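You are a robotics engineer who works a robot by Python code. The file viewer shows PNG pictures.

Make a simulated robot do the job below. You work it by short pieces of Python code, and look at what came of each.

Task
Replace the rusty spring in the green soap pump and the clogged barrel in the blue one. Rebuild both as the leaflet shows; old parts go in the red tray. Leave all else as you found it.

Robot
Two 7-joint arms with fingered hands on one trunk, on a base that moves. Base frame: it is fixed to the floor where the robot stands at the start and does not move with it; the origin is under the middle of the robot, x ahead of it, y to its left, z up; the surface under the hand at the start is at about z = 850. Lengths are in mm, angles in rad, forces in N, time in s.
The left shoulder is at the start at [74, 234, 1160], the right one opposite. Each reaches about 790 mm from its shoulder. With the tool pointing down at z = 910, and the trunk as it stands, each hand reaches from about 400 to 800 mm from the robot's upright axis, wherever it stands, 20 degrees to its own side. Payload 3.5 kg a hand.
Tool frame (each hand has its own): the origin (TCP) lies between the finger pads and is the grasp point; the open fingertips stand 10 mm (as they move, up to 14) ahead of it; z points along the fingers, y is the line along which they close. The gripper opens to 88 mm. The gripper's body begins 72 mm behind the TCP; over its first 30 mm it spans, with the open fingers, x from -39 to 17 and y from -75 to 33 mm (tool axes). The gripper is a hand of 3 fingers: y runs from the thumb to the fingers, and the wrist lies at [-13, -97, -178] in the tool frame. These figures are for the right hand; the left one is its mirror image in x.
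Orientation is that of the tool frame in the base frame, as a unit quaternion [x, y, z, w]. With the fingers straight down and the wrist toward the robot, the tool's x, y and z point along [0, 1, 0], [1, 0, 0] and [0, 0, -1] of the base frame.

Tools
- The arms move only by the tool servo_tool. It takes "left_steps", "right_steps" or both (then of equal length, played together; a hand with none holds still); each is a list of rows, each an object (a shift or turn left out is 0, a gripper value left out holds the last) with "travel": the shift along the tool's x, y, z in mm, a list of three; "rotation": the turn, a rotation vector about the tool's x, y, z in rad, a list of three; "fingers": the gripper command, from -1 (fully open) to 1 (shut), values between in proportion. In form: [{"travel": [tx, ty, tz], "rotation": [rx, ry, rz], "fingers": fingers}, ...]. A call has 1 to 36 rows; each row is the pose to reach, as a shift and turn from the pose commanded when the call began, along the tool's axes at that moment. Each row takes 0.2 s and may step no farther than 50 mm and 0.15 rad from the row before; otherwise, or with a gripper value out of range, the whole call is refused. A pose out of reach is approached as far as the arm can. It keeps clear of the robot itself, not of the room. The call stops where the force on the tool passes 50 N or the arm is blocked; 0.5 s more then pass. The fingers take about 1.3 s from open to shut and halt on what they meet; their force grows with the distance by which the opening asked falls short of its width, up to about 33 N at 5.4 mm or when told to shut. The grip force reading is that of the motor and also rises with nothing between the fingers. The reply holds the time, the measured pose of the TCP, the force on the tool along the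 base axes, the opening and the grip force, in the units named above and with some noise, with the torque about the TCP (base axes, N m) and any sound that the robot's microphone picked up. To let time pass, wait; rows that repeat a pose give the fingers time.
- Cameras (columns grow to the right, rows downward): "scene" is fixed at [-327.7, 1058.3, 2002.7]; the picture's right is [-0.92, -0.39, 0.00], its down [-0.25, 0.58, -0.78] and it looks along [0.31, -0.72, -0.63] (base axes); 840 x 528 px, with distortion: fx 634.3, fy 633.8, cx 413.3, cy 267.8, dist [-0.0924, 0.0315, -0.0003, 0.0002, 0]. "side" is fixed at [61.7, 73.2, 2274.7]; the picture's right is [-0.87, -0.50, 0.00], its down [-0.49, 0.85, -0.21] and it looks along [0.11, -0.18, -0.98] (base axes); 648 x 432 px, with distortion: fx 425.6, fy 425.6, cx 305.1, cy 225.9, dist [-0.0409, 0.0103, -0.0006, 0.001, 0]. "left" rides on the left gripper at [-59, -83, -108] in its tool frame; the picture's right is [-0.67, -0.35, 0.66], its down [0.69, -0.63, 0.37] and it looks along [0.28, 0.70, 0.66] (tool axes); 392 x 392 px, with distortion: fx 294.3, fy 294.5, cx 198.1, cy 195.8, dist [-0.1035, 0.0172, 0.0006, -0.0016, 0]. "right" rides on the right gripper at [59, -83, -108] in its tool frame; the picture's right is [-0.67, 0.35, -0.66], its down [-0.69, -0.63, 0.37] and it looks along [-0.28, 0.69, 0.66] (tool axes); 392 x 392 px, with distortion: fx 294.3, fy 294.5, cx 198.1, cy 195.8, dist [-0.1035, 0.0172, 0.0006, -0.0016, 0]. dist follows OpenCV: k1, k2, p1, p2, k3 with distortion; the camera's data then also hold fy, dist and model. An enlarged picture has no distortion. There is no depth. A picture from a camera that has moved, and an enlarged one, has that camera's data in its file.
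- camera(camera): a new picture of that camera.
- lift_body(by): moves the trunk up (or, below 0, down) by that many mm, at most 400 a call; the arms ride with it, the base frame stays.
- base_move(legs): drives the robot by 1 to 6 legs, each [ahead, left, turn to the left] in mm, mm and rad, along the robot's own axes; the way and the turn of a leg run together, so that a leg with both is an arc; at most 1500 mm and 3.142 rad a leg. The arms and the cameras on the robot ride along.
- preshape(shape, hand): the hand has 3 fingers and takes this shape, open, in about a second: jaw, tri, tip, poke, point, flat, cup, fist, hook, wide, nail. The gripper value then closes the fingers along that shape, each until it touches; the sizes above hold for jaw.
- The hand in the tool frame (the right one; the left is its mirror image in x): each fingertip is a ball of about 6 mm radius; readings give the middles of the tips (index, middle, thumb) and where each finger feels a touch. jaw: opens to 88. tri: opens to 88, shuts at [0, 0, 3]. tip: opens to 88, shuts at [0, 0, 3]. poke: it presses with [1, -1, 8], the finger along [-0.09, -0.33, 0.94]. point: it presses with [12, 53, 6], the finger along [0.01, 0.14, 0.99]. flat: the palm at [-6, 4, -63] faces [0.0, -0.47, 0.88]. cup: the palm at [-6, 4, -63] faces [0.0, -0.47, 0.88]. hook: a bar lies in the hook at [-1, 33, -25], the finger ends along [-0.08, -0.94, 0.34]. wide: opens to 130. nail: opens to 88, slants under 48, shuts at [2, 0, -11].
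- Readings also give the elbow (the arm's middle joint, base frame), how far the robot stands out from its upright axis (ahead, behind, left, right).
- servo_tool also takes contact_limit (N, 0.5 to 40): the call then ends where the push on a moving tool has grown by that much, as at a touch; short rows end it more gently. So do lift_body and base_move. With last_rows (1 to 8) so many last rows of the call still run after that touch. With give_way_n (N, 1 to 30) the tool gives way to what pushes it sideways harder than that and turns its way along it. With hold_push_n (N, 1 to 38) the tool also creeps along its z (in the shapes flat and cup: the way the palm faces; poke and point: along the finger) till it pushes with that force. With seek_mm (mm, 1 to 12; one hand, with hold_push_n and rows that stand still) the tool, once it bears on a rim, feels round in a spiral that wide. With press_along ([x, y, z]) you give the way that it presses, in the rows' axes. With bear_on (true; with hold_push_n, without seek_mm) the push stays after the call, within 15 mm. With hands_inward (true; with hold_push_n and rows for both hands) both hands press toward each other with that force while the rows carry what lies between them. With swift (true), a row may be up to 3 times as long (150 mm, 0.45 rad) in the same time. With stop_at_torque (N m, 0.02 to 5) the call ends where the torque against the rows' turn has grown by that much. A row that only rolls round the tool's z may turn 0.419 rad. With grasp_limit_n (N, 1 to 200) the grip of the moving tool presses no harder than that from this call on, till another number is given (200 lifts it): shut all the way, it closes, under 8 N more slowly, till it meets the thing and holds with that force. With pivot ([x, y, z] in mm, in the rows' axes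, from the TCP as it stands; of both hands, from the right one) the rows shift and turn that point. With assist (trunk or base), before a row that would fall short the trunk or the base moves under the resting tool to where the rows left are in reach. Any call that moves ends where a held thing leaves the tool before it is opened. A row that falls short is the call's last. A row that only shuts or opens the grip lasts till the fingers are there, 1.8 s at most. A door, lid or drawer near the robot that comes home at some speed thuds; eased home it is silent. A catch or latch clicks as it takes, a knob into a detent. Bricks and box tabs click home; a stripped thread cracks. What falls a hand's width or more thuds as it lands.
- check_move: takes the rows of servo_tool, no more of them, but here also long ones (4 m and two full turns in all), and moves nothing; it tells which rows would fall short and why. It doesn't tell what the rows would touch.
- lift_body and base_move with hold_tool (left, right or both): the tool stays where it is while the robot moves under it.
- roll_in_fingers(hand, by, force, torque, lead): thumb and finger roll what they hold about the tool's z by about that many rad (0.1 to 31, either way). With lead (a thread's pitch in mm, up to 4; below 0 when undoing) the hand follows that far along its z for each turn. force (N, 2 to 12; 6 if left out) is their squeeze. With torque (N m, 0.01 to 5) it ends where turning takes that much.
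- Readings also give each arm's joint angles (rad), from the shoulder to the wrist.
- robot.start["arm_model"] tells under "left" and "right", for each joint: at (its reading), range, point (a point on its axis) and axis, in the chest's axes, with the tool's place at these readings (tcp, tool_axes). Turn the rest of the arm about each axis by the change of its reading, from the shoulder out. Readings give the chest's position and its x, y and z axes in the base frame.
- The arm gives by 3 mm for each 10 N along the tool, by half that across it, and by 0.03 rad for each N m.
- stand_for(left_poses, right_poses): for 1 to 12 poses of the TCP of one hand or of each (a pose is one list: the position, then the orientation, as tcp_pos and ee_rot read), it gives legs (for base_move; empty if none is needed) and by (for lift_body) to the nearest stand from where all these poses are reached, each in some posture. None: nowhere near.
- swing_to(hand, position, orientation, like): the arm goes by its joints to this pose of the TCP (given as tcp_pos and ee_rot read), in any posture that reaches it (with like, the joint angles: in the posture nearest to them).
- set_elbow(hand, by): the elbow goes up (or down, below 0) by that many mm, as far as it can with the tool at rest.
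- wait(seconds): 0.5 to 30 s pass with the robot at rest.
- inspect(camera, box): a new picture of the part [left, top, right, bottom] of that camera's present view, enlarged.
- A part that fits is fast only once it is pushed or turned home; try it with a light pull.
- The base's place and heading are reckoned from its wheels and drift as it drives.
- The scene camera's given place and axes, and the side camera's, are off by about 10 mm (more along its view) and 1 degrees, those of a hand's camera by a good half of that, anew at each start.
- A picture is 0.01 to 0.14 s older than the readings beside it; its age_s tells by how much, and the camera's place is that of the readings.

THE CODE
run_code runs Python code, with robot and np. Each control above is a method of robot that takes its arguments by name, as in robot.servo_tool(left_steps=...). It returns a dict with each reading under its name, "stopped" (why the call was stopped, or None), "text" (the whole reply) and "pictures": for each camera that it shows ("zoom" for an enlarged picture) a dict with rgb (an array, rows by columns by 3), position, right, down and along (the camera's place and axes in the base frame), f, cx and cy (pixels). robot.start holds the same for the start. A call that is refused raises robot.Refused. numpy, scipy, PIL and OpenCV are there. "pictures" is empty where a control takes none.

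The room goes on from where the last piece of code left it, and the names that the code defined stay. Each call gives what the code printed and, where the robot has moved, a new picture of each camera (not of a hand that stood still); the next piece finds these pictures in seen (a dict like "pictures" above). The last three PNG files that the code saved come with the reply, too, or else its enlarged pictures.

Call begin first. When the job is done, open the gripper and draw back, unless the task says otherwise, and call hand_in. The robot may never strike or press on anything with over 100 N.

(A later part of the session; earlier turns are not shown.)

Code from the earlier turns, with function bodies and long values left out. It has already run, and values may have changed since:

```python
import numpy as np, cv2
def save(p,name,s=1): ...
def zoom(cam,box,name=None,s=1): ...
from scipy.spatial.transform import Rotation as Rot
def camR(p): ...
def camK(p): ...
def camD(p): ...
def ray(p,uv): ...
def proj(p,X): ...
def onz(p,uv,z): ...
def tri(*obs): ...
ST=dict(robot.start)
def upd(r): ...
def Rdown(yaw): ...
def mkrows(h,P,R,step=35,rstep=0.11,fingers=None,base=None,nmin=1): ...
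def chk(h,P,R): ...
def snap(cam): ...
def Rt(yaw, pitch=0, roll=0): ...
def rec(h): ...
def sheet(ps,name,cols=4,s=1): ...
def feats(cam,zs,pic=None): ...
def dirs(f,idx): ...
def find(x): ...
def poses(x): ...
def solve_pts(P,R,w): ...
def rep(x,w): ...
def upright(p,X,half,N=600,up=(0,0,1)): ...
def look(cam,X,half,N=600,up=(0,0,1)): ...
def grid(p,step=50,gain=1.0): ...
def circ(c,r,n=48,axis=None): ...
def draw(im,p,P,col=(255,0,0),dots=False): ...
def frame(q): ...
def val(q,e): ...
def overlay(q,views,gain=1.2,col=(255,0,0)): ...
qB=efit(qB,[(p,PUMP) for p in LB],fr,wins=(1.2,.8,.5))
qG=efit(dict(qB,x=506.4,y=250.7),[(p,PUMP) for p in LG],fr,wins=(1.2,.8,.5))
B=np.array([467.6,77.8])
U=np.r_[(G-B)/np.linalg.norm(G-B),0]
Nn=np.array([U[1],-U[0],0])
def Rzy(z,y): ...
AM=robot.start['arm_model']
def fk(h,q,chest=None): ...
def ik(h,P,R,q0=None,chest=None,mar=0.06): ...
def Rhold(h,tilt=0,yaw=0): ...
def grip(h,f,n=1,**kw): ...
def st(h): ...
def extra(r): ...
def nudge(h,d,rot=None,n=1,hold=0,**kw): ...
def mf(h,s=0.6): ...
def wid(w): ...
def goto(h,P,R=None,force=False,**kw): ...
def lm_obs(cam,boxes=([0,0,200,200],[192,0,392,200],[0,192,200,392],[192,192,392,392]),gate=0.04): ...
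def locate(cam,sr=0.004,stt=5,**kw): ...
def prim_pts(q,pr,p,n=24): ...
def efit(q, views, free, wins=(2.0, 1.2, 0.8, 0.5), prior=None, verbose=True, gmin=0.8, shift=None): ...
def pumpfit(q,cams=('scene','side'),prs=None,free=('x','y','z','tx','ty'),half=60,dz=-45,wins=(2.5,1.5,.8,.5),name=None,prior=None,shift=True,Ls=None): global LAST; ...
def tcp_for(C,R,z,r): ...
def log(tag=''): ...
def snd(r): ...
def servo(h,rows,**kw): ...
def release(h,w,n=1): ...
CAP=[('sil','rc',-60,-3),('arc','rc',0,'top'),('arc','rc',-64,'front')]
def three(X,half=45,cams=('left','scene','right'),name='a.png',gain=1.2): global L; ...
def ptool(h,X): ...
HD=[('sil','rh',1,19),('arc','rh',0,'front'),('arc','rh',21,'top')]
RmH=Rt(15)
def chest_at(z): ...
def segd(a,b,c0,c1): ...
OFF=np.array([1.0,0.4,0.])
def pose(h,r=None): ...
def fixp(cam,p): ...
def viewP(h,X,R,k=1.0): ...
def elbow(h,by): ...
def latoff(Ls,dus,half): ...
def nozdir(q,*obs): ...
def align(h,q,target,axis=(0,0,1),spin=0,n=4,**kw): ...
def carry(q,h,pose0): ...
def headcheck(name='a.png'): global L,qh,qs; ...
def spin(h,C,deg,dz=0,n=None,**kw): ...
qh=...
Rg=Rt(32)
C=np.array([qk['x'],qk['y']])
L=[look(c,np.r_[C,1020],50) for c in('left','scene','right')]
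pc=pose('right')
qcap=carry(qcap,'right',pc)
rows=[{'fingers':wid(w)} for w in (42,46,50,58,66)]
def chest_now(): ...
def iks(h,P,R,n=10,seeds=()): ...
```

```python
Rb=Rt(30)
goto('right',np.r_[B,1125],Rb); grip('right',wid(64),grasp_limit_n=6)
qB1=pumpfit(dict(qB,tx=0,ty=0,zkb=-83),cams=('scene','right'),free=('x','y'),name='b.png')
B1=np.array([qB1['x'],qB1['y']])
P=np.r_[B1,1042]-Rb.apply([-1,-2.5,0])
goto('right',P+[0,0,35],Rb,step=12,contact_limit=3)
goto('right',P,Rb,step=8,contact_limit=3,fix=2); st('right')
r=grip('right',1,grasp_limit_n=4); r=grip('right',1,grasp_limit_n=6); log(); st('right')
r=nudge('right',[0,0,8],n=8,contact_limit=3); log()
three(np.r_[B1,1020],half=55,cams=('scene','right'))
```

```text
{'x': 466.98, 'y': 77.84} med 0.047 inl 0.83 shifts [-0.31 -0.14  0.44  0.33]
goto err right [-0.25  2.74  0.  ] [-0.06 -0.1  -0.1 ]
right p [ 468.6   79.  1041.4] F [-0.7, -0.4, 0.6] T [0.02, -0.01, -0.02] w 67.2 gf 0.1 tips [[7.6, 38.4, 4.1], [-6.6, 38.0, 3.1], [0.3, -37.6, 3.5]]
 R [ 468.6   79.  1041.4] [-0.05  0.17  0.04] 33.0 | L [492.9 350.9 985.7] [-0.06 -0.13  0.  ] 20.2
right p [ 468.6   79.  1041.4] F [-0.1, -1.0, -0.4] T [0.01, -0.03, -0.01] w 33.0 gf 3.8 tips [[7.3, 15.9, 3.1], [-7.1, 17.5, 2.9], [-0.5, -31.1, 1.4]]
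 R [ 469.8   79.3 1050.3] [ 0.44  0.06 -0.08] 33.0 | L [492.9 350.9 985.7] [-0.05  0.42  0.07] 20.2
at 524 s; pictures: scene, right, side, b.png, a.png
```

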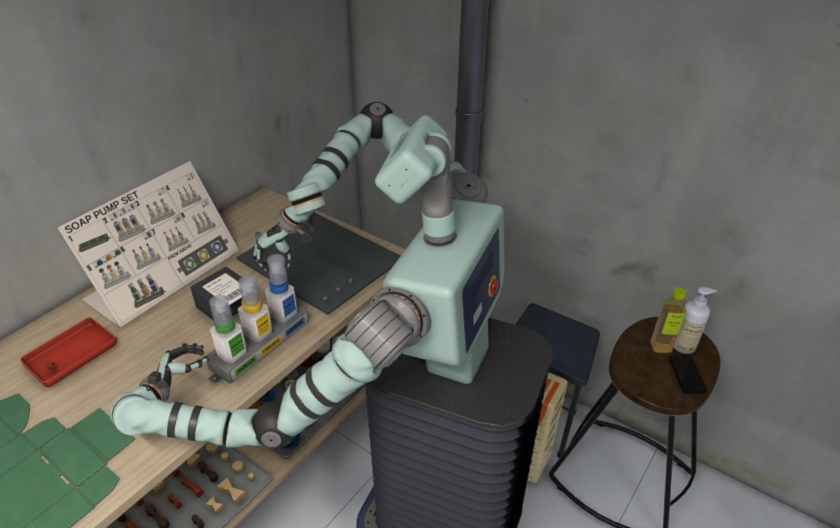

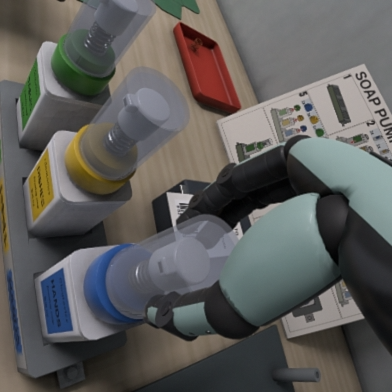

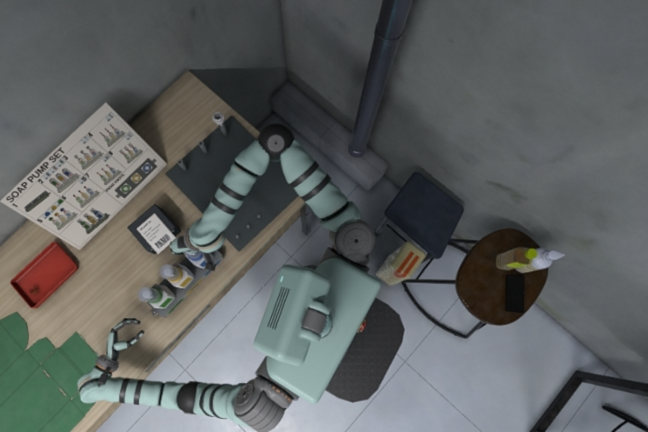

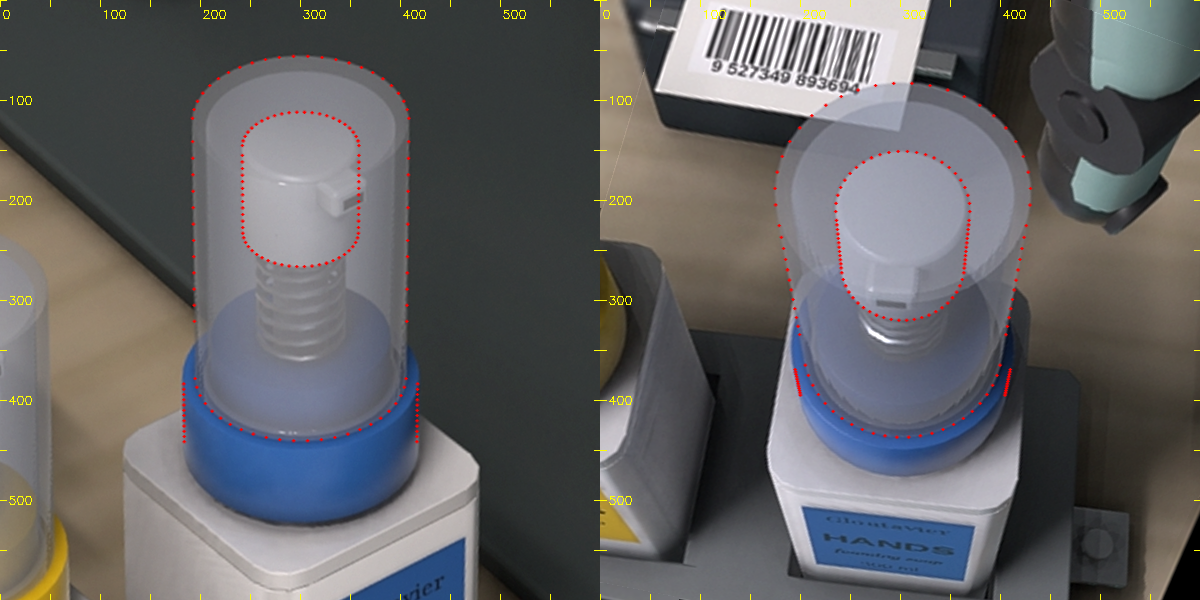

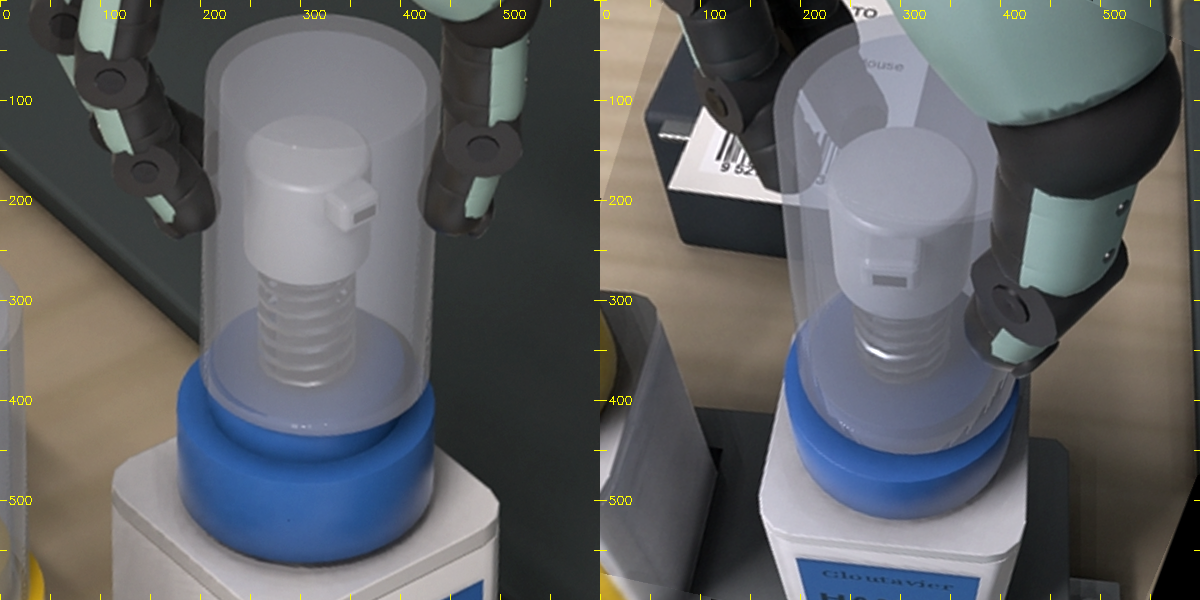

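```python
r=nudge('right',[0.5,0.5,75],n=16,contact_limit=2); log()
assert not r['stopped']
def place(h,xy,R,ztcp,via=1100,w=(42,46,50,58,66),lim=2,up=60):
    goto(h,np.r_[xy,via],R)
    goto(h,np.r_[xy,ztcp+50],R)
    goto(h,np.r_[xy,ztcp+10],R,step=12,contact_limit=3)
    r=nudge(h,[0,0,-16],n=16,contact_limit=lim); log(); st(h)
    assert r['stopped']
    pp=pose(h)
    servo(h,[{'fingers':wid(x)} for x in w])
    nudge(h,[0,0,up],n=6,contact_limit=2)
    return pp
CAPB_=np.array([530,-300.])
print(chk('right',np.r_[CAPB_,900],Rt(5)))
goto('right',np.r_[480,-60,1135],Rt(20))
pp=place('right',CAPB_,Rt(5),903)
c=pp[0]+pp[1].apply([-1,-6.5,0])
qc=pumpfit(dict(x=c[0],y=c[1],z=921.7,rc=21.27,tx=0,ty=0),cams=('scene','right'),prs=CAP,free=('x','y'),dz=-30,wins=(2,1.5,1,.6,.4),name='a.png'); print(c)
```

```text
R [ 469.1   79.5 1123.3] [-0.38  0.21  0.23] 33.0 | L [492.8 350.8 985.7] [0.   0.42 0.27] 20.2
every row is in reach
right fingertips at the last pose, as now bent (base frame): [[545.0, -290.0, 897.0], [548.0, -304.0, 897.0], [499.0, -302.0, 898.0]]
goto err right [0.7 2.  0.8] [ 0.09 -0.07  0.2 ]
goto err right [-0.4 -0.1 -2.9] [ 0.15  0.33 -0.13]
   > stopped in row 15 (right hand): the force on the tool changed by as much as was asked; the commanded pose now lies on the row's line, as far along as the tool got
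 R [ 529.8 -301.5  903.2] [0.36 0.3  1.78] 33.4 | L [492.9 349.4 984.9] [-0.49  0.13 -0.14] 20.2
right p [ 529.8 -301.5  903.2] F [-0.3, 0.2, 2.2] T [0.03, 0.04, 0.02] w 33.4 gf 3.7 tips [[7.6, 16.5, 3.5], [-7.9, 19.0, 2.4], [0.0, -31.5, 3.2]]
{'x': 525.57, 'y': -304.26} med 0.066 inl 0.49 shifts [-0.22 -0.06  1.83  0.8 ]
[ 524.41 -302.66  903.21]
at 545 s; pictures: scene, right, side, a.png
```

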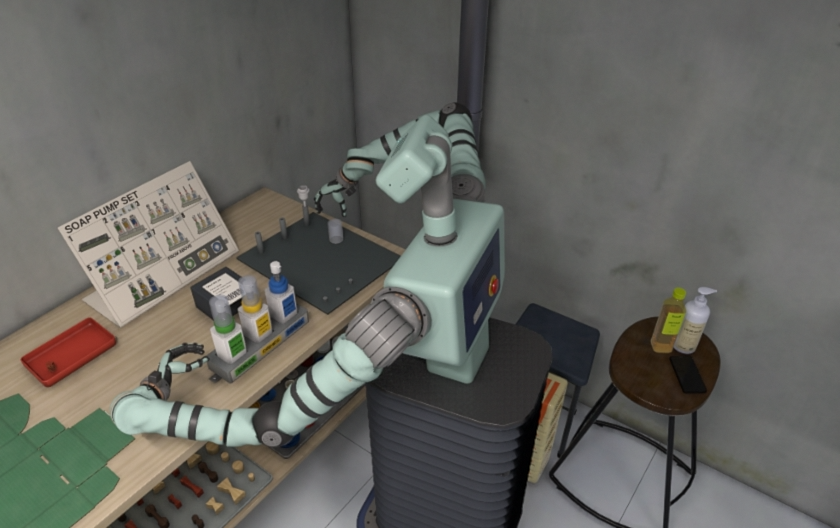

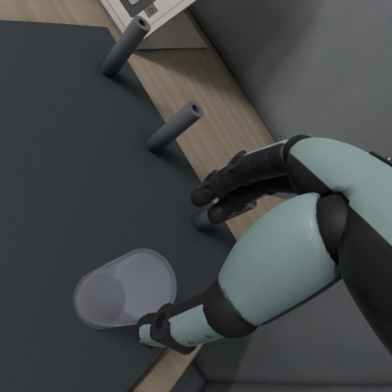

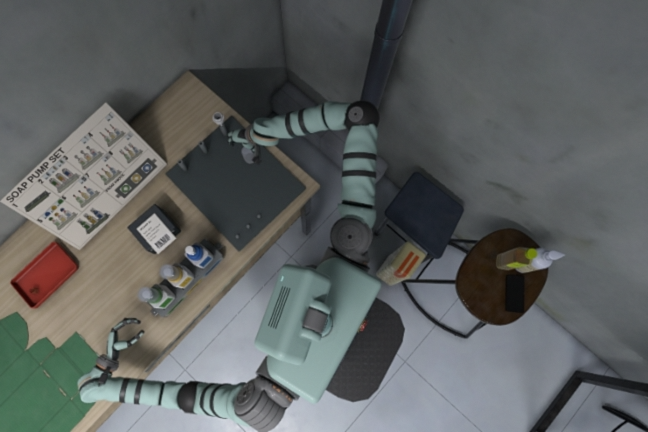

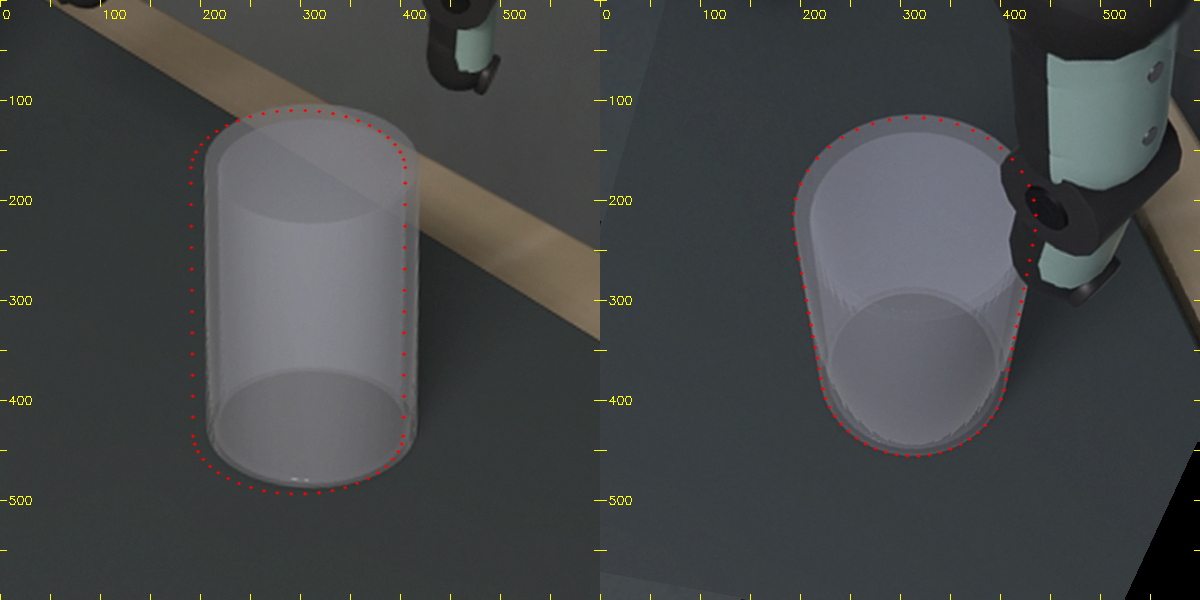

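```python
CAPB_=np.array([524,-306.])
goto('right',np.r_[500,-200,1130],Rt(15))
def pathrows(h,wps,step=60,rstep=0.25):
    p0,R0=pose(h); rows=[]; pa,Ra=p0,R0
    for P,R in wps:
        P=np.array(P,float); dr=(Ra.inv()*R).as_rotvec(); n=max(1,int(np.ceil(np.linalg.norm(P-pa)/step)),int(np.ceil(np.linalg.norm(dr)/rstep)))
        for i in range(1,n+1):
            Pi=pa+(P-pa)*i/n; Ri=Ra*Rot.from_rotvec(dr*i/n)
            rows.append({'travel':R0.inv().apply(Pi-p0).tolist(),'rotation':(R0.inv()*Ri).as_rotvec().tolist()})
        pa,Ra=P,R
    return rows
def chkpath(h,wps,**kw):
    rows=pathrows(h,wps,**kw); print(len(rows),robot.check_move(**{h+'_steps':rows})['text'])
def Rfront(tilt,yaw=0):
    z=Nn*np.cos(np.radians(tilt))+[0,0,-np.sin(np.radians(tilt))]; return Rot.from_euler('z',yaw,degrees=True)*Rzy(z,-U)
for tilt in (30,40):
    Rf=Rfront(tilt); zf=Rf.apply([0,0,1]); Pf=np.r_[B,952]-Nn*12
    WP=[((480,400,1130),Rt(-40)),((420,230,1150),Rt(-90)),(Pf-zf*70+[0,0,110],Rf),(Pf-zf*70,Rf),(Pf,Rf)]
    chkpath('left',WP)
```

```text
goto err right [-1.6  1.1 -1.5] [-0.39 -0.13  0.11]
19 left hand would fall short: row 15, 16, 17, 18, 19 (row 15: joint 4 at its end (1 is at the shoulder); short by 14.0 mm and 0.105 rad; another posture of the arm reaches the last pose; with assist the robot looks for a place from which the rows are in reach)
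left fingertips at the last pose, as now bent (base frame): [[451.0, 65.0, 945.0], [458.0, 63.0, 958.0], [460.0, 96.0, 952.0]]
18 every row is in reach
left fingertips at the last pose, as now bent (base frame): [[449.0, 65.0, 946.0], [458.0, 63.0, 956.0], [460.0, 97.0, 952.0]]
at 547 s; pictures: scene, right, side
```

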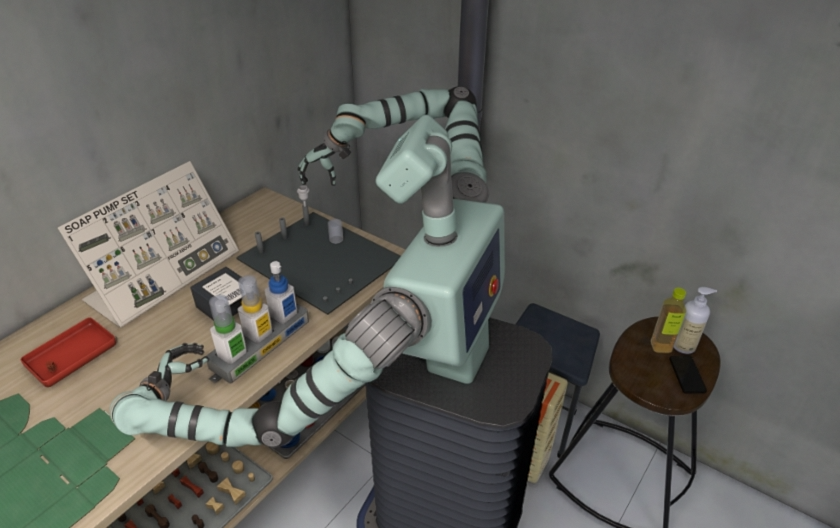

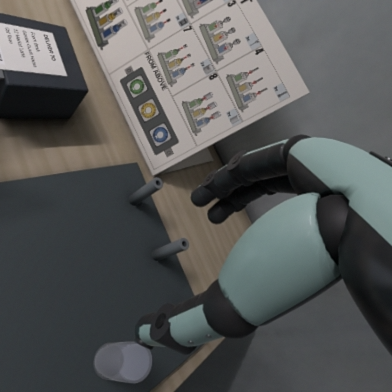

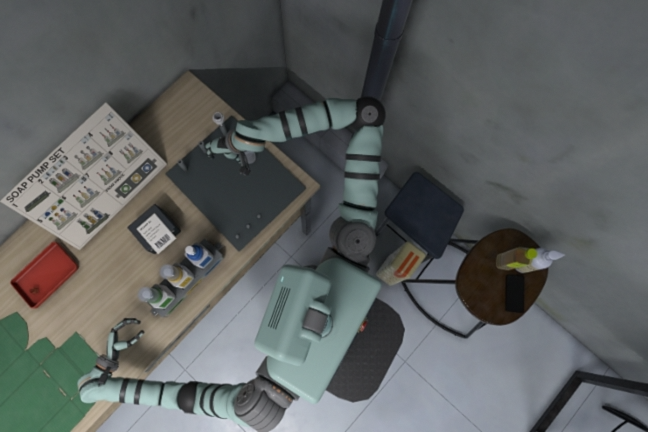

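```python
for P,R in WP[:3]:
    goto('left',np.array(P,float),R); print(ST['left_joint angles'],ST['left_elbow'])
grip('left',wid(68),grasp_limit_n=8)
goto('left',WP[3][0],Rf,step=20,contact_limit=4,fix=1); print(ST['left_joint angles'],ST['left_elbow']); st('left')
three(np.r_[B,970]-Nn*30,half=110,cams=('left','scene','side'))
```

```text
[0.794, 0.965, 0.204, 1.848, 2.269, -2.398, 0.796] [244.0, 533.4, 1084.5]
[1.101, 0.85, -0.187, 1.909, 2.649, -2.299, 0.49] [310.5, 483.3, 1119.3]
goto err left [ 1.32 -0.02  2.  ] [-0.1   0.39 -0.04]
[0.799, 0.166, -0.23, 2.447, 1.634, -2.307, -0.038] [277.9, 318.9, 967.2]
[0.396, 0.209, -0.386, 2.426, 1.182, -1.808, -0.581] [170.4, 351.4, 900.7]
left p [402.   92.2 998. ] F [0.3, -0.7, -0.5] T [0.02, 0.01, -0.02] w 68.3 gf 0.0 tips [[-7.6, 39.6, 3.2], [7.4, 40.6, 3.1], [0.3, -40.9, 2.6]]
at 562 s; pictures: scene, left, side, a.png
```

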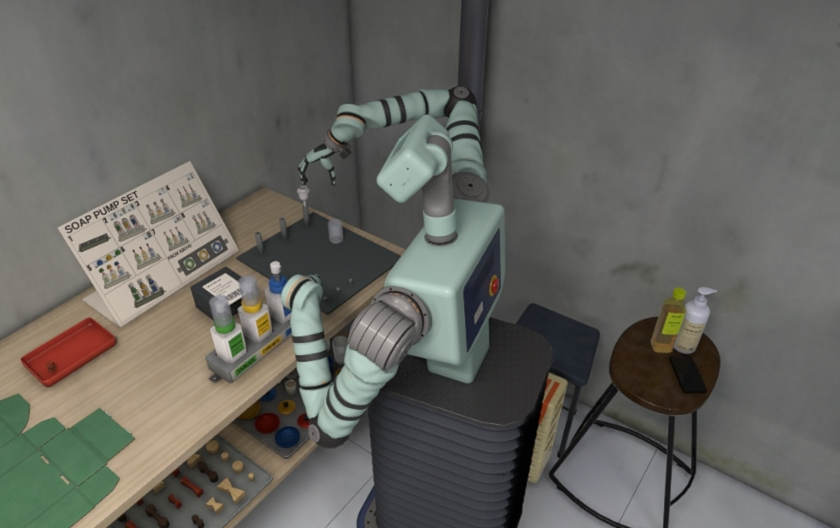

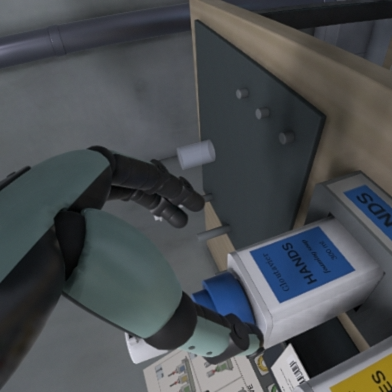

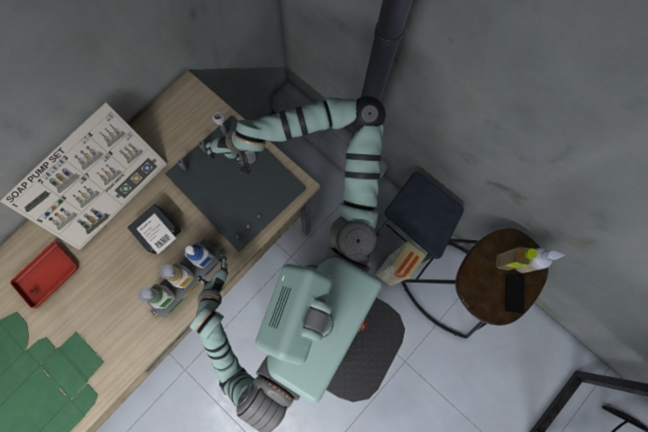

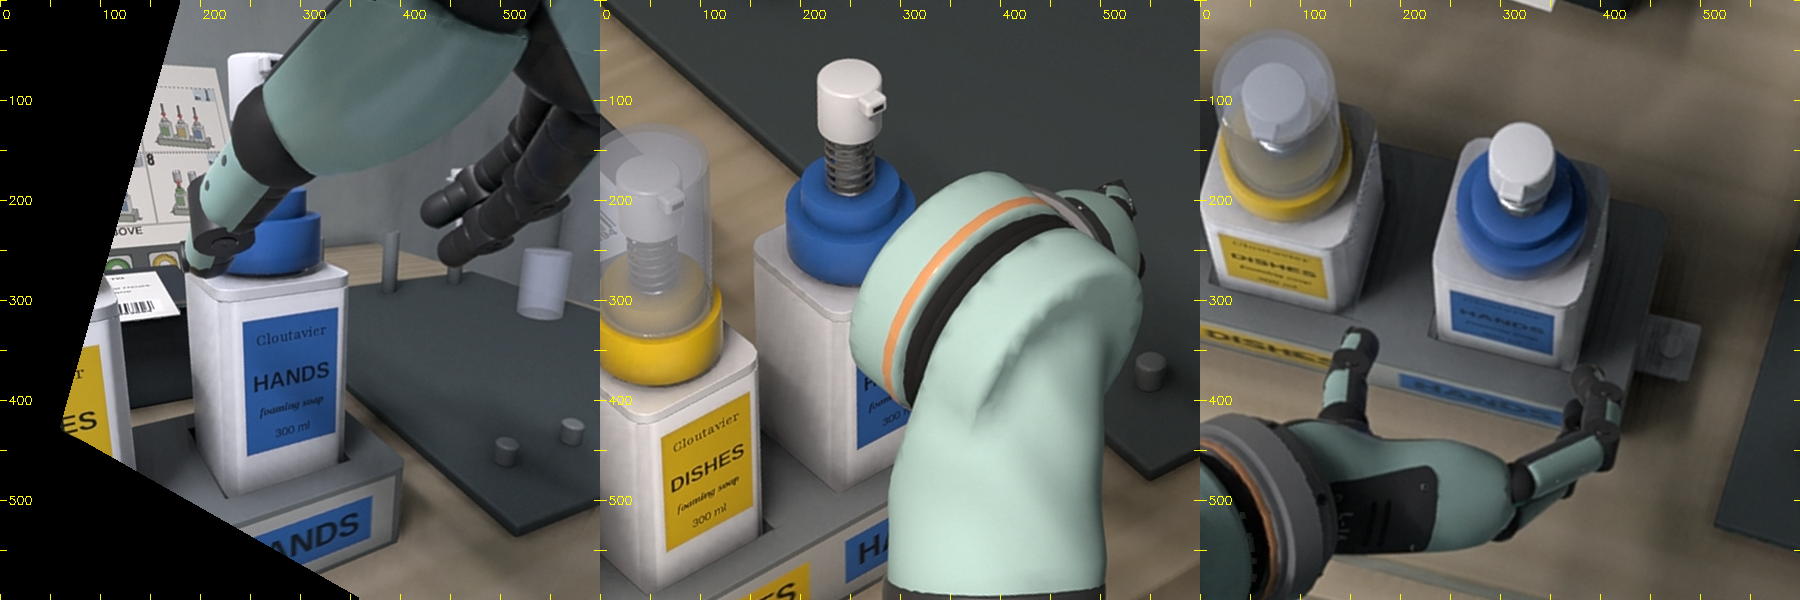

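```python
B1=np.array([467.0,77.5])
Pf=np.r_[B1,950]-Nn*11-U*1.5
goto('left',Pf-zf*30,Rf,step=10,contact_limit=3)
goto('left',Pf,Rf,step=8,contact_limit=3,fix=2); st('left')
grip('left',1,grasp_limit_n=6); grip('left',1,grasp_limit_n=22); log(); st('left')
Rr=Rt(38)
grip('right',wid(46),grasp_limit_n=6)
goto('right',np.r_[B1,1140]+[0,-60,0],Rr)
goto('right',np.r_[B1,1095],Rr,step=20,contact_limit=4); print(ST['right_joint angles'])
three(np.r_[B1,1020],half=55,cams=('scene','right','side'))
```

```text
left p [456.   78.4 949.4] F [0.2, 0.1, 0.2] T [-0.01, 0.01, -0.02] w 68.3 gf 0.0 tips [[-7.6, 39.6, 3.2], [7.4, 40.6, 3.1], [0.3, -40.9, 2.6]]
 R [ 498.  -200.1 1128.2] [-0.01 -0.03  0.22] 67.0 | L [456.7  77.8 948.7] [ 0.06  0.41 -0.19] 46.1
left p [456.7  77.8 948.7] F [0.3, 0.6, -0.1] T [0.05, 0.01, 0.0] w 46.1 gf 22.1 tips [[-7.0, 29.8, 3.1], [8.2, 30.2, 2.7], [0.4, -31.7, 2.9]]
goto err right [0.7 1.2 3.6] [ 0.36 -0.05 -0.05]
goto err right [ 0.7 -3.4 -2.2] [-0.25 -0.26 -0.21]
[2.065, 0.897, -1.628, 1.986, -2.002, 1.023, -2.398]
at 577 s; pictures: scene, right, left, side, a.png
```

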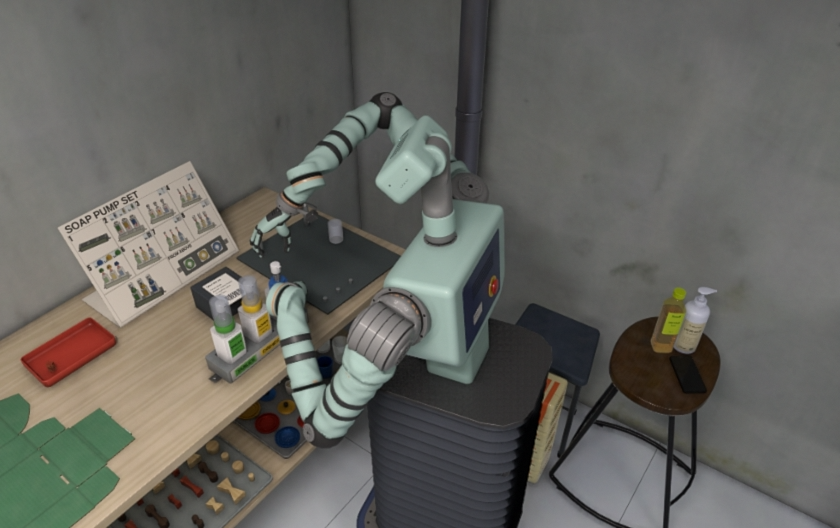

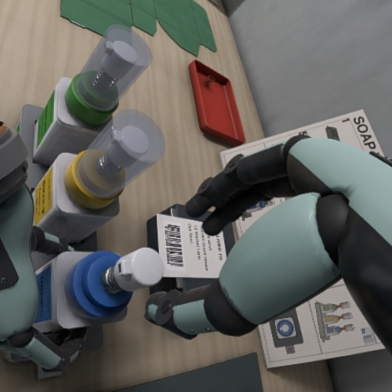

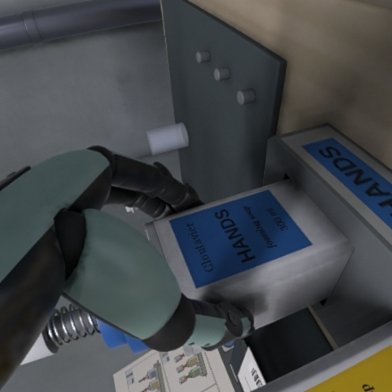

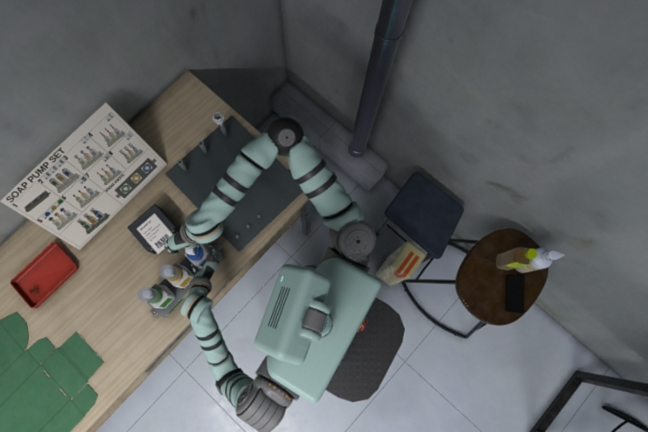

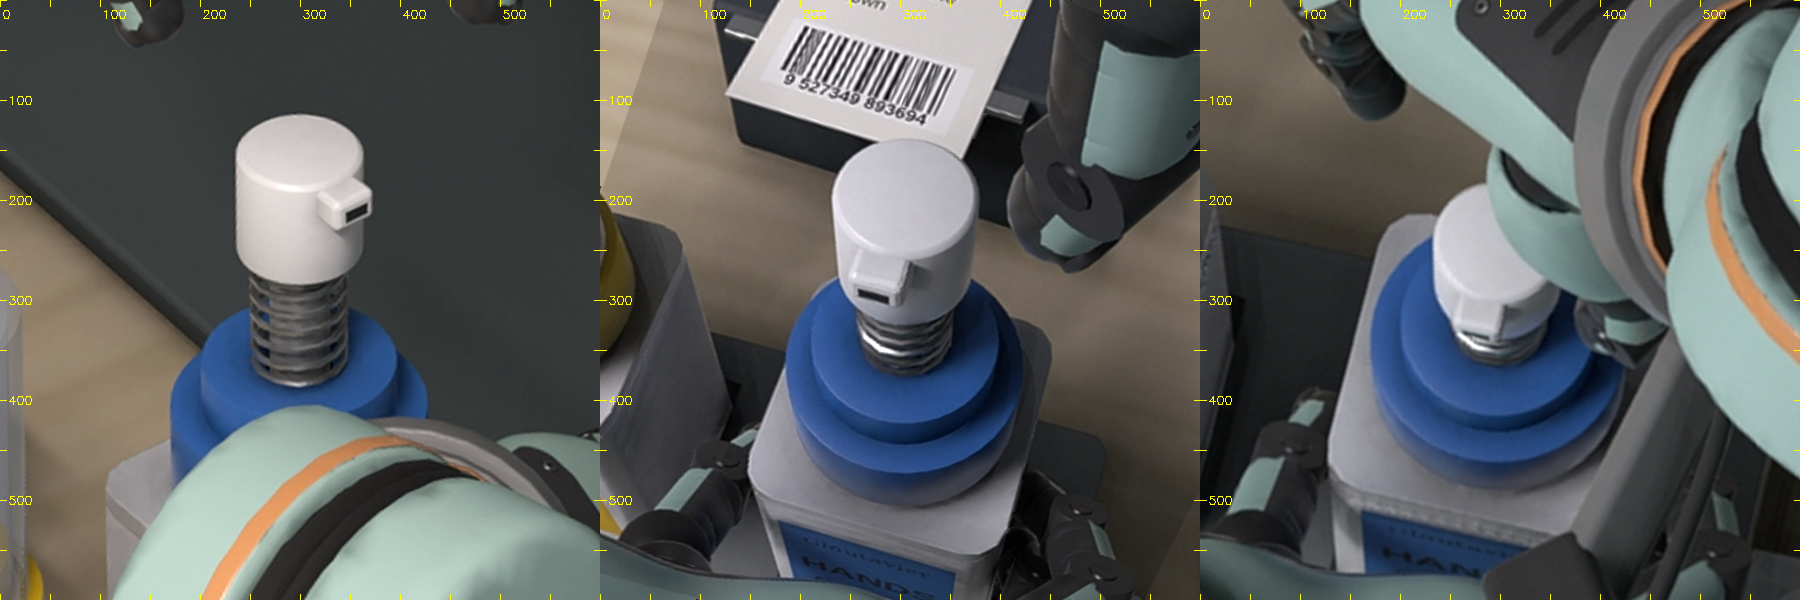

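```python
qhb=pumpfit(dict(qh,x=467,y=77.5,z=1032.5,tx=0,ty=0),prs=HD,free=('x','y'),Ls=L[:2],wins=(1.5,1,.6,.4))
C=np.array([qhb['x'],qhb['y']])
P=np.r_[C,1045.5]-Rr.apply([-2.2,-2.2,0])
goto('right',P+[0,0,22],Rr,step=10,contact_limit=3)
goto('right',P,Rr,step=8,contact_limit=3,fix=2); st('right')
grip('right',1,grasp_limit_n=6); grip('right',1,grasp_limit_n=14); log(); st('right')
r=nudge('right',[0,0,14],n=7,contact_limit=4); log()
peak=0
for i in range(12):
    r=nudge('right',[0,0,1.5],n=2,contact_limit=10); rr=log(i)
    fz=-rr['right_mean force'][2]; peak=max(peak,fz)
    if r['stopped'] or fz>16 or (peak>4 and fz<1.5) or rr['right_grip_width']<7: break
st('right')
three(np.r_[B1,1040],half=50,cams=('scene','right'))
```

```text
{'x': 466.93, 'y': 77.39} med 0.042 inl 0.9 shifts [-0.17 -0.02  0.73  0.3 ]
goto err right [-1.81  1.12  0.9 ] [-0.41  0.46  0.41]
goto err right [-0.51  2.22 -0.8 ] [-0.11  0.31 -0.1 ]
right p [ 465.8   82.3 1044.7] F [-0.2, -0.5, -0.1] T [0.03, -0.01, -0.05] w 45.8 gf 0.1 tips [[6.9, 29.5, 3.6], [-7.9, 29.1, 3.2], [-0.1, -28.6, 3.1]]
 R [ 465.8   82.2 1044.8] [ 0.01 -0.19  0.29] 13.7 | L [455.9  78.9 948.8] [ 0.04 -0.23 -0.5 ] 45.5
right p [ 465.8   82.2 1044.8] F [0.2, 0.4, 0.3] T [-0.03, -0.01, 0.03] w 13.7 gf 10.0 tips [[6.9, 6.3, 3.6], [-6.8, 14.4, 2.4], [0.4, -15.4, 1.9]]
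 R [ 465.7   81.9 1060. ] [ 0.25 -0.12  0.12] 13.7 | L [455.9  78.9 948.8] [-0.02  0.04  0.33] 45.5
0 R [ 466.4   82.  1059.8] [-0.21  0.21  0.05] 13.2 | L [455.9  78.9 948.8] [-0.05 -0.05  0.17] 45.5
1 R [ 466.    81.6 1061.2] [ 0.05 -0.22 -1.45] 12.3 | L [455.9  78.9 949. ] [ 0.33 -0.4   0.12] 45.2
2 R [ 465.3   81.7 1061.2] [-0.43  0.01 -2.76] 12.0 | L [455.9  78.9 949.3] [0.91 0.42 1.77] 45.2
3 R [ 465.3   80.9 1064.1] [-0.44  0.44 -4.95] 11.4 | L [457.3  79.6 949.6] [ 1.02 -0.07  3.85] 45.0
4 R [ 466.3   81.7 1065.3] [-0.63 -0.08 -5.73] 11.4 | L [457.3  79.6 949.9] [1.13 0.3  4.9 ] 45.3
5 R [ 466.4   81.1 1065.5] [-0.44  0.22 -7.6 ] 11.1 | L [456.1  78.4 951.8] [1.2  0.57 6.55] 45.4
6 R [ 466.6   82.3 1067.7] [-0.93 -0.02 -7.68] 11.6 | L [456.   78.4 952. ] [0.86 0.42 7.56] 45.5
7 R [ 466.7   82.6 1068.6] [-0.87 -0.65 -8.29] 11.6 | L [456.   78.4 952. ] [0.36 0.09 6.93] 45.4
   > heard: pop
8 R [ 466.    82.5 1072. ] [-0.38 -0.38 -0.39] 11.5 | L [455.2  78.4 949.8] [ 0.04 -0.47  1.76] 45.4
right p [ 466.    82.5 1072. ] F [0.2, -0.5, -0.2] T [-0.02, 0.01, 0.03] w 11.5 gf 10.0 tips [[7.1, 6.1, 3.8], [-7.3, 12.6, 2.1], [-1.1, -14.4, 2.7]]
at 598 s; pictures: scene, right, side, a.png
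```

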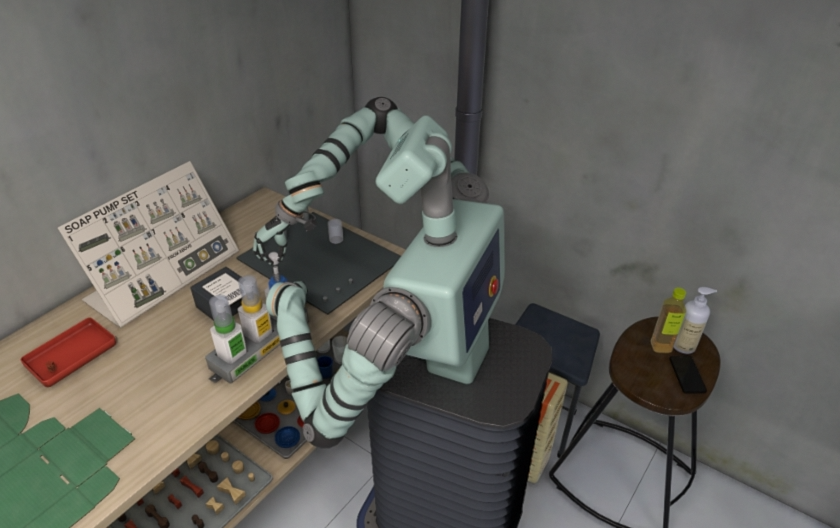

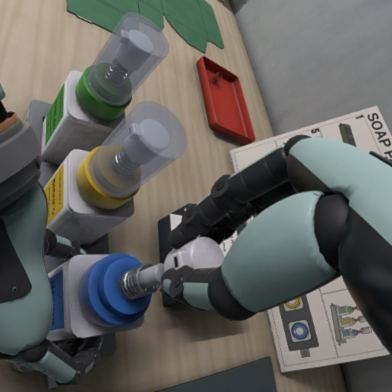

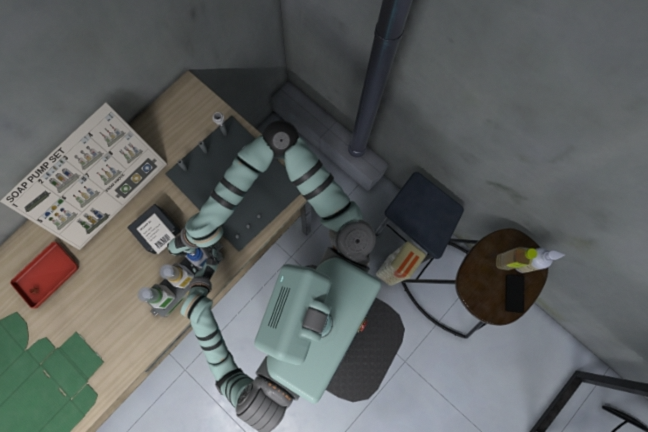

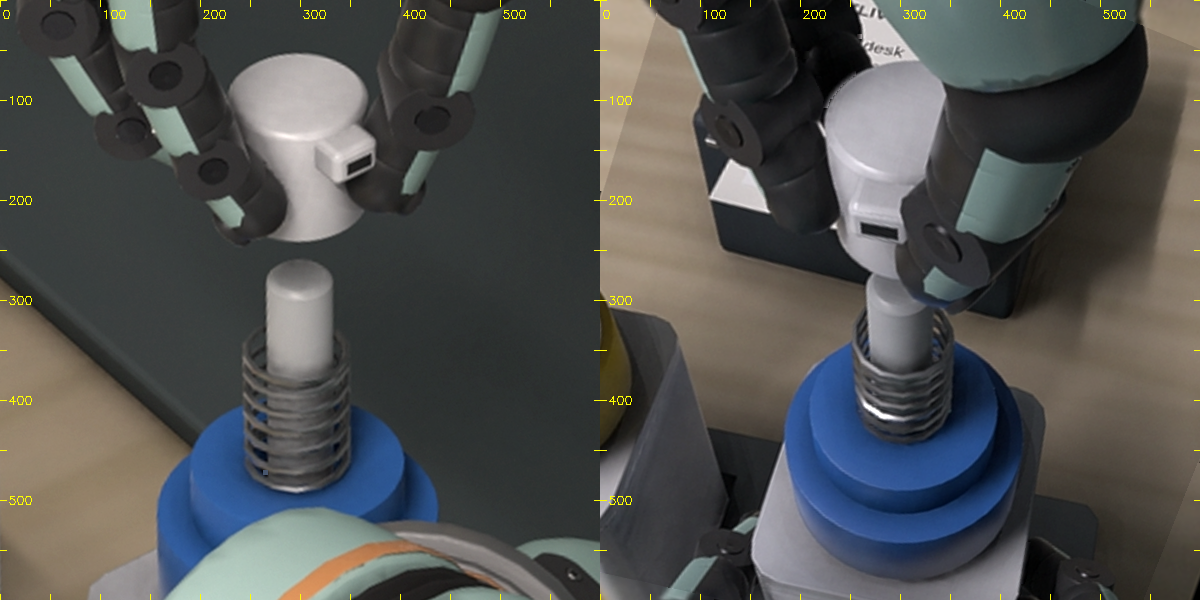

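```python
grip('right',1,grasp_limit_n=7)
nudge('right',[0,0,55],n=6)
goto('right',np.r_[480,-60,1130],Rt(25))
HEADB=np.array([535,-205.])
pp=place('right',HEADB,RmH,871,via=1080,w=(22,26,30,38,46),up=45)
c=pp[0]+pp[1].apply([-4.5,-2.5,0])
qhm=pumpfit(dict(qh,x=c[0],y=c[1],z=858.4,tx=0,ty=0),cams=('scene','right'),prs=HD,free=('x','y'),dz=10,half=40,wins=(4,2.5,1.5,.8,.5),name='b.png'); print(c)
goto('right',np.r_[500,-150,1110],Rt(20))
goto('right',np.r_[B1+[0,-40],1125],Rt(28))
goto('right',np.r_[B1,1085],Rb,step=15,contact_limit=4); grip('right',wid(40),grasp_limit_n=3)
three(np.r_[B1,1025],half=40,cams=('scene','right'))
```

```text
goto err right [1.9 0.6 1.3] [ 0.25 -0.03 -0.09]
goto err right [ 1.5 -1.6  2. ] [-0.16 -0.02  0.37]
   > stopped in row 13 (right hand): the force on the tool changed by as much as was asked; the commanded pose now lies on the row's line, as far along as the tool got
 R [ 532.2 -204.2  869.6] [ 0.03 -0.02  0.21] 11.7 | L [457.8  78.8 949.5] [-0.18  0.08  0.07] 45.4
right p [ 532.2 -204.2  869.6] F [0.6, 0.6, 0.2] T [0.01, -0.02, 0.0] w 11.7 gf 5.0 tips [[6.6, 6.0, 2.4], [-7.9, 13.4, 3.6], [-0.2, -16.0, 2.2]]
{'x': 533.23, 'y': -210.7} med 0.049 inl 0.86 shifts [ 0.14 -0.06 -0.37  1.31]
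[ 531.93 -208.79  869.61]
goto err right [ 0.  -0.2 -2. ] [0.23 0.12 0.2 ]
goto err right [-1.9 -0.8  1.3] [ 0.02 -0.41 -0.26]
goto err right [ 0.1 -1.1 -1.7] [0.   0.   0.25]
at 625 s; pictures: scene, right, side, b.png, a.png
```

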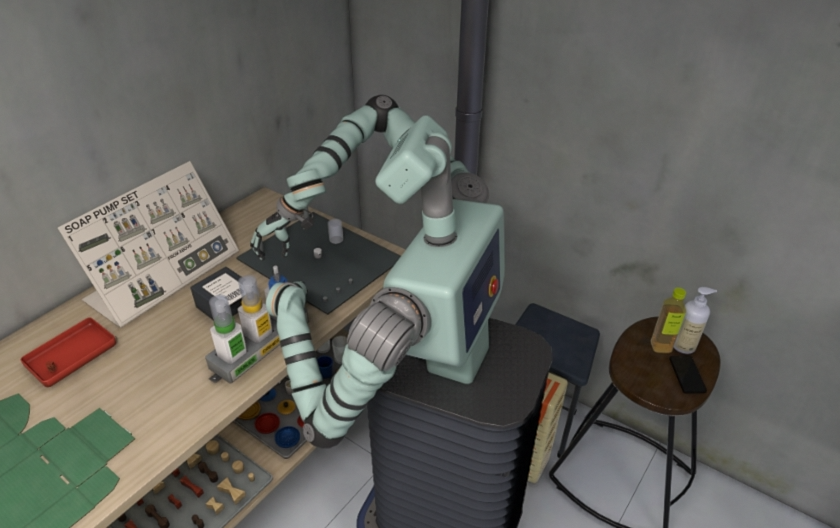

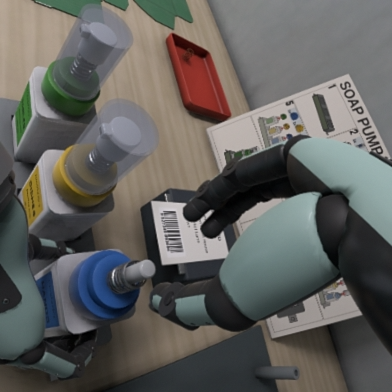

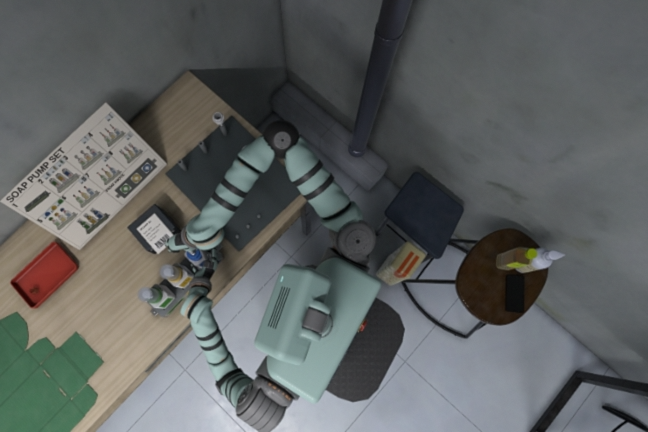

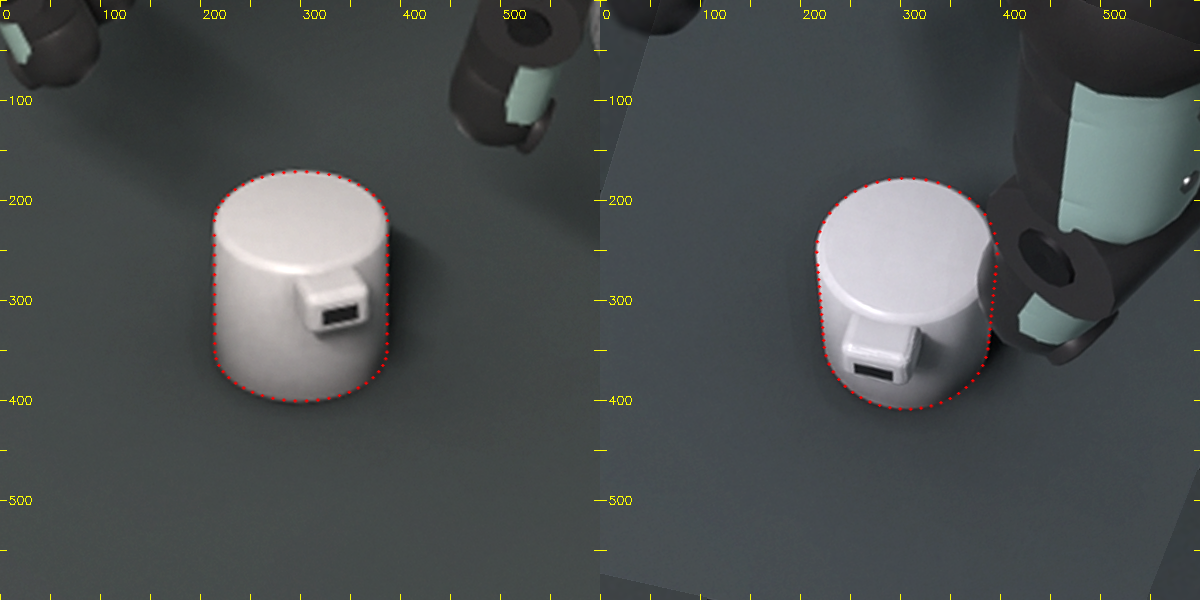

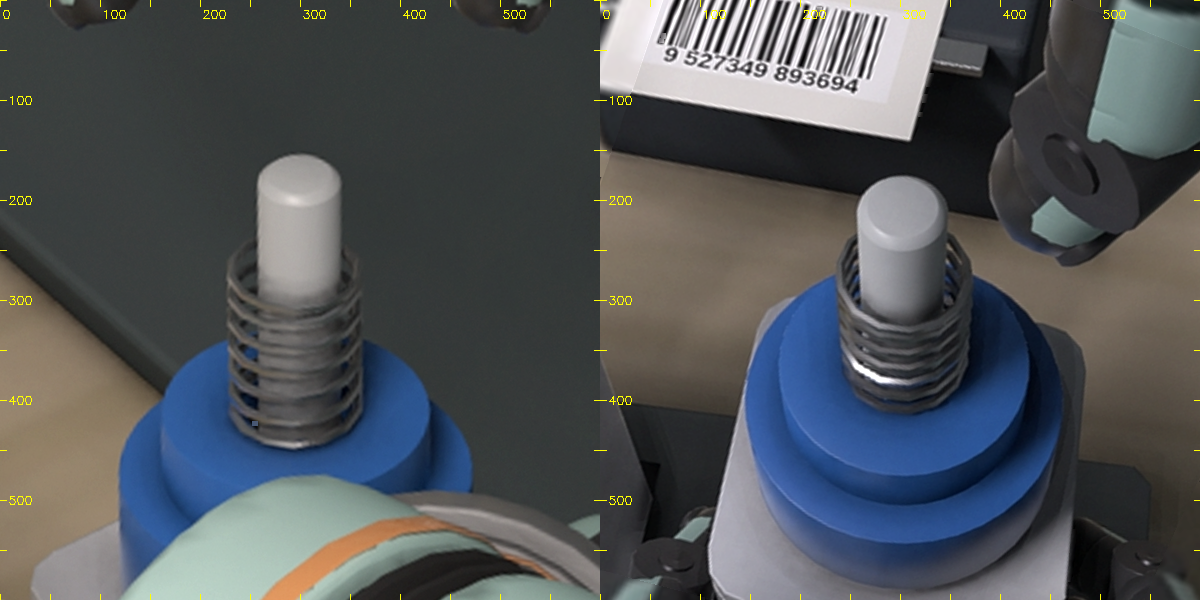

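```python
P=np.r_[B1+[0.5,0.3],1028]-Rb.apply([-1.5,-2.8,0])
goto('right',P+[0,0,30],Rb,step=10,contact_limit=3)
goto('right',P,Rb,step=8,contact_limit=2,fix=2); st('right')
grip('right',1,grasp_limit_n=3); log(); st('right')
r=nudge('right',[0,0,12],n=6,contact_limit=2)
three(np.r_[B1,1030],half=40,cams=('scene','right'),name='b.png')
if not r['stopped']:
    r=nudge('right',[0,0,42],n=12,contact_limit=2); log(); st('right')
three(np.r_[B1,1050],half=45,cams=('scene','right'))
PEG=[np.array([411.2,-42.]),np.array([397.6,-90.]),np.array([384.0,-138.])]
for pg in PEG[1:]:
    for yw in (-15,-30):
        chkpath('right',[((440,-60,1110),Rt(10)),(np.r_[pg,1050],Rt(yw)),(np.r_[pg,878],Rt(yw))])
```

```text
right p [ 468.3   79.9 1027.5] F [-0.2, -0.8, -0.1] T [0.0, 0.03, 0.01] w 39.8 gf 0.1 tips [[7.3, 25.8, 2.6], [-7.2, 25.8, 2.8], [0.0, -25.8, 1.3]]
 R [ 468.3   80.  1027.8] [0.04 0.25 0.37] 8.1 | L [456.2  79.8 950.6] [ 0.15  0.15 -0.27] 45.5
right p [ 468.3   80.  1027.8] F [-0.2, 0.1, 0.1] T [-0.04, -0.04, 0.0] w 8.1 gf 3.1 tips [[7.2, 7.3, 4.1], [-7.4, 11.5, 3.7], [0.7, -13.2, 2.9]]
 R [ 468.4   78.7 1081.8] [-0.31 -0.44 -0.43] 8.0 | L [456.2  79.7 950.8] [ 0.31 -0.24  0.3 ] 45.5
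right p [ 468.4   78.7 1081.8] F [-0.1, 0.3, 0.2] T [-0.03, 0.02, -0.01] w 8.0 gf 2.9 tips [[7.2, 7.3, 4.1], [-7.4, 11.5, 3.7], [1.9, -14.1, 3.3]]
8 every row is in reach
right fingertips at the last pose, as now bent (base frame): [[406.0, -85.0, 874.0], [406.0, -99.0, 874.0], [384.0, -85.0, 875.0]]
9 every row is in reach
right fingertips at the last pose, as now bent (base frame): [[407.0, -87.0, 874.0], [403.0, -101.0, 874.0], [386.0, -82.0, 875.0]]
8 right hand would fall short: row 5, 6, 7, 8 (row 5: joint 3, 4 at its end (1 is at the shoulder); short by 19.0 mm and 0.07 rad; another posture of the arm reaches the last pose; with assist the robot looks for a place from which the rows are in reach)
right fingertips at the last pose, as now bent (base frame): [[392.0, -133.0, 874.0], [392.0, -147.0, 874.0], [370.0, -133.0, 875.0]]
9 every row is in reach
right fingertips at the last pose, as now bent (base frame): [[393.0, -135.0, 874.0], [390.0, -149.0, 874.0], [372.0, -130.0, 875.0]]
at 637 s; pictures: scene, right, side, b.png, a.png
```

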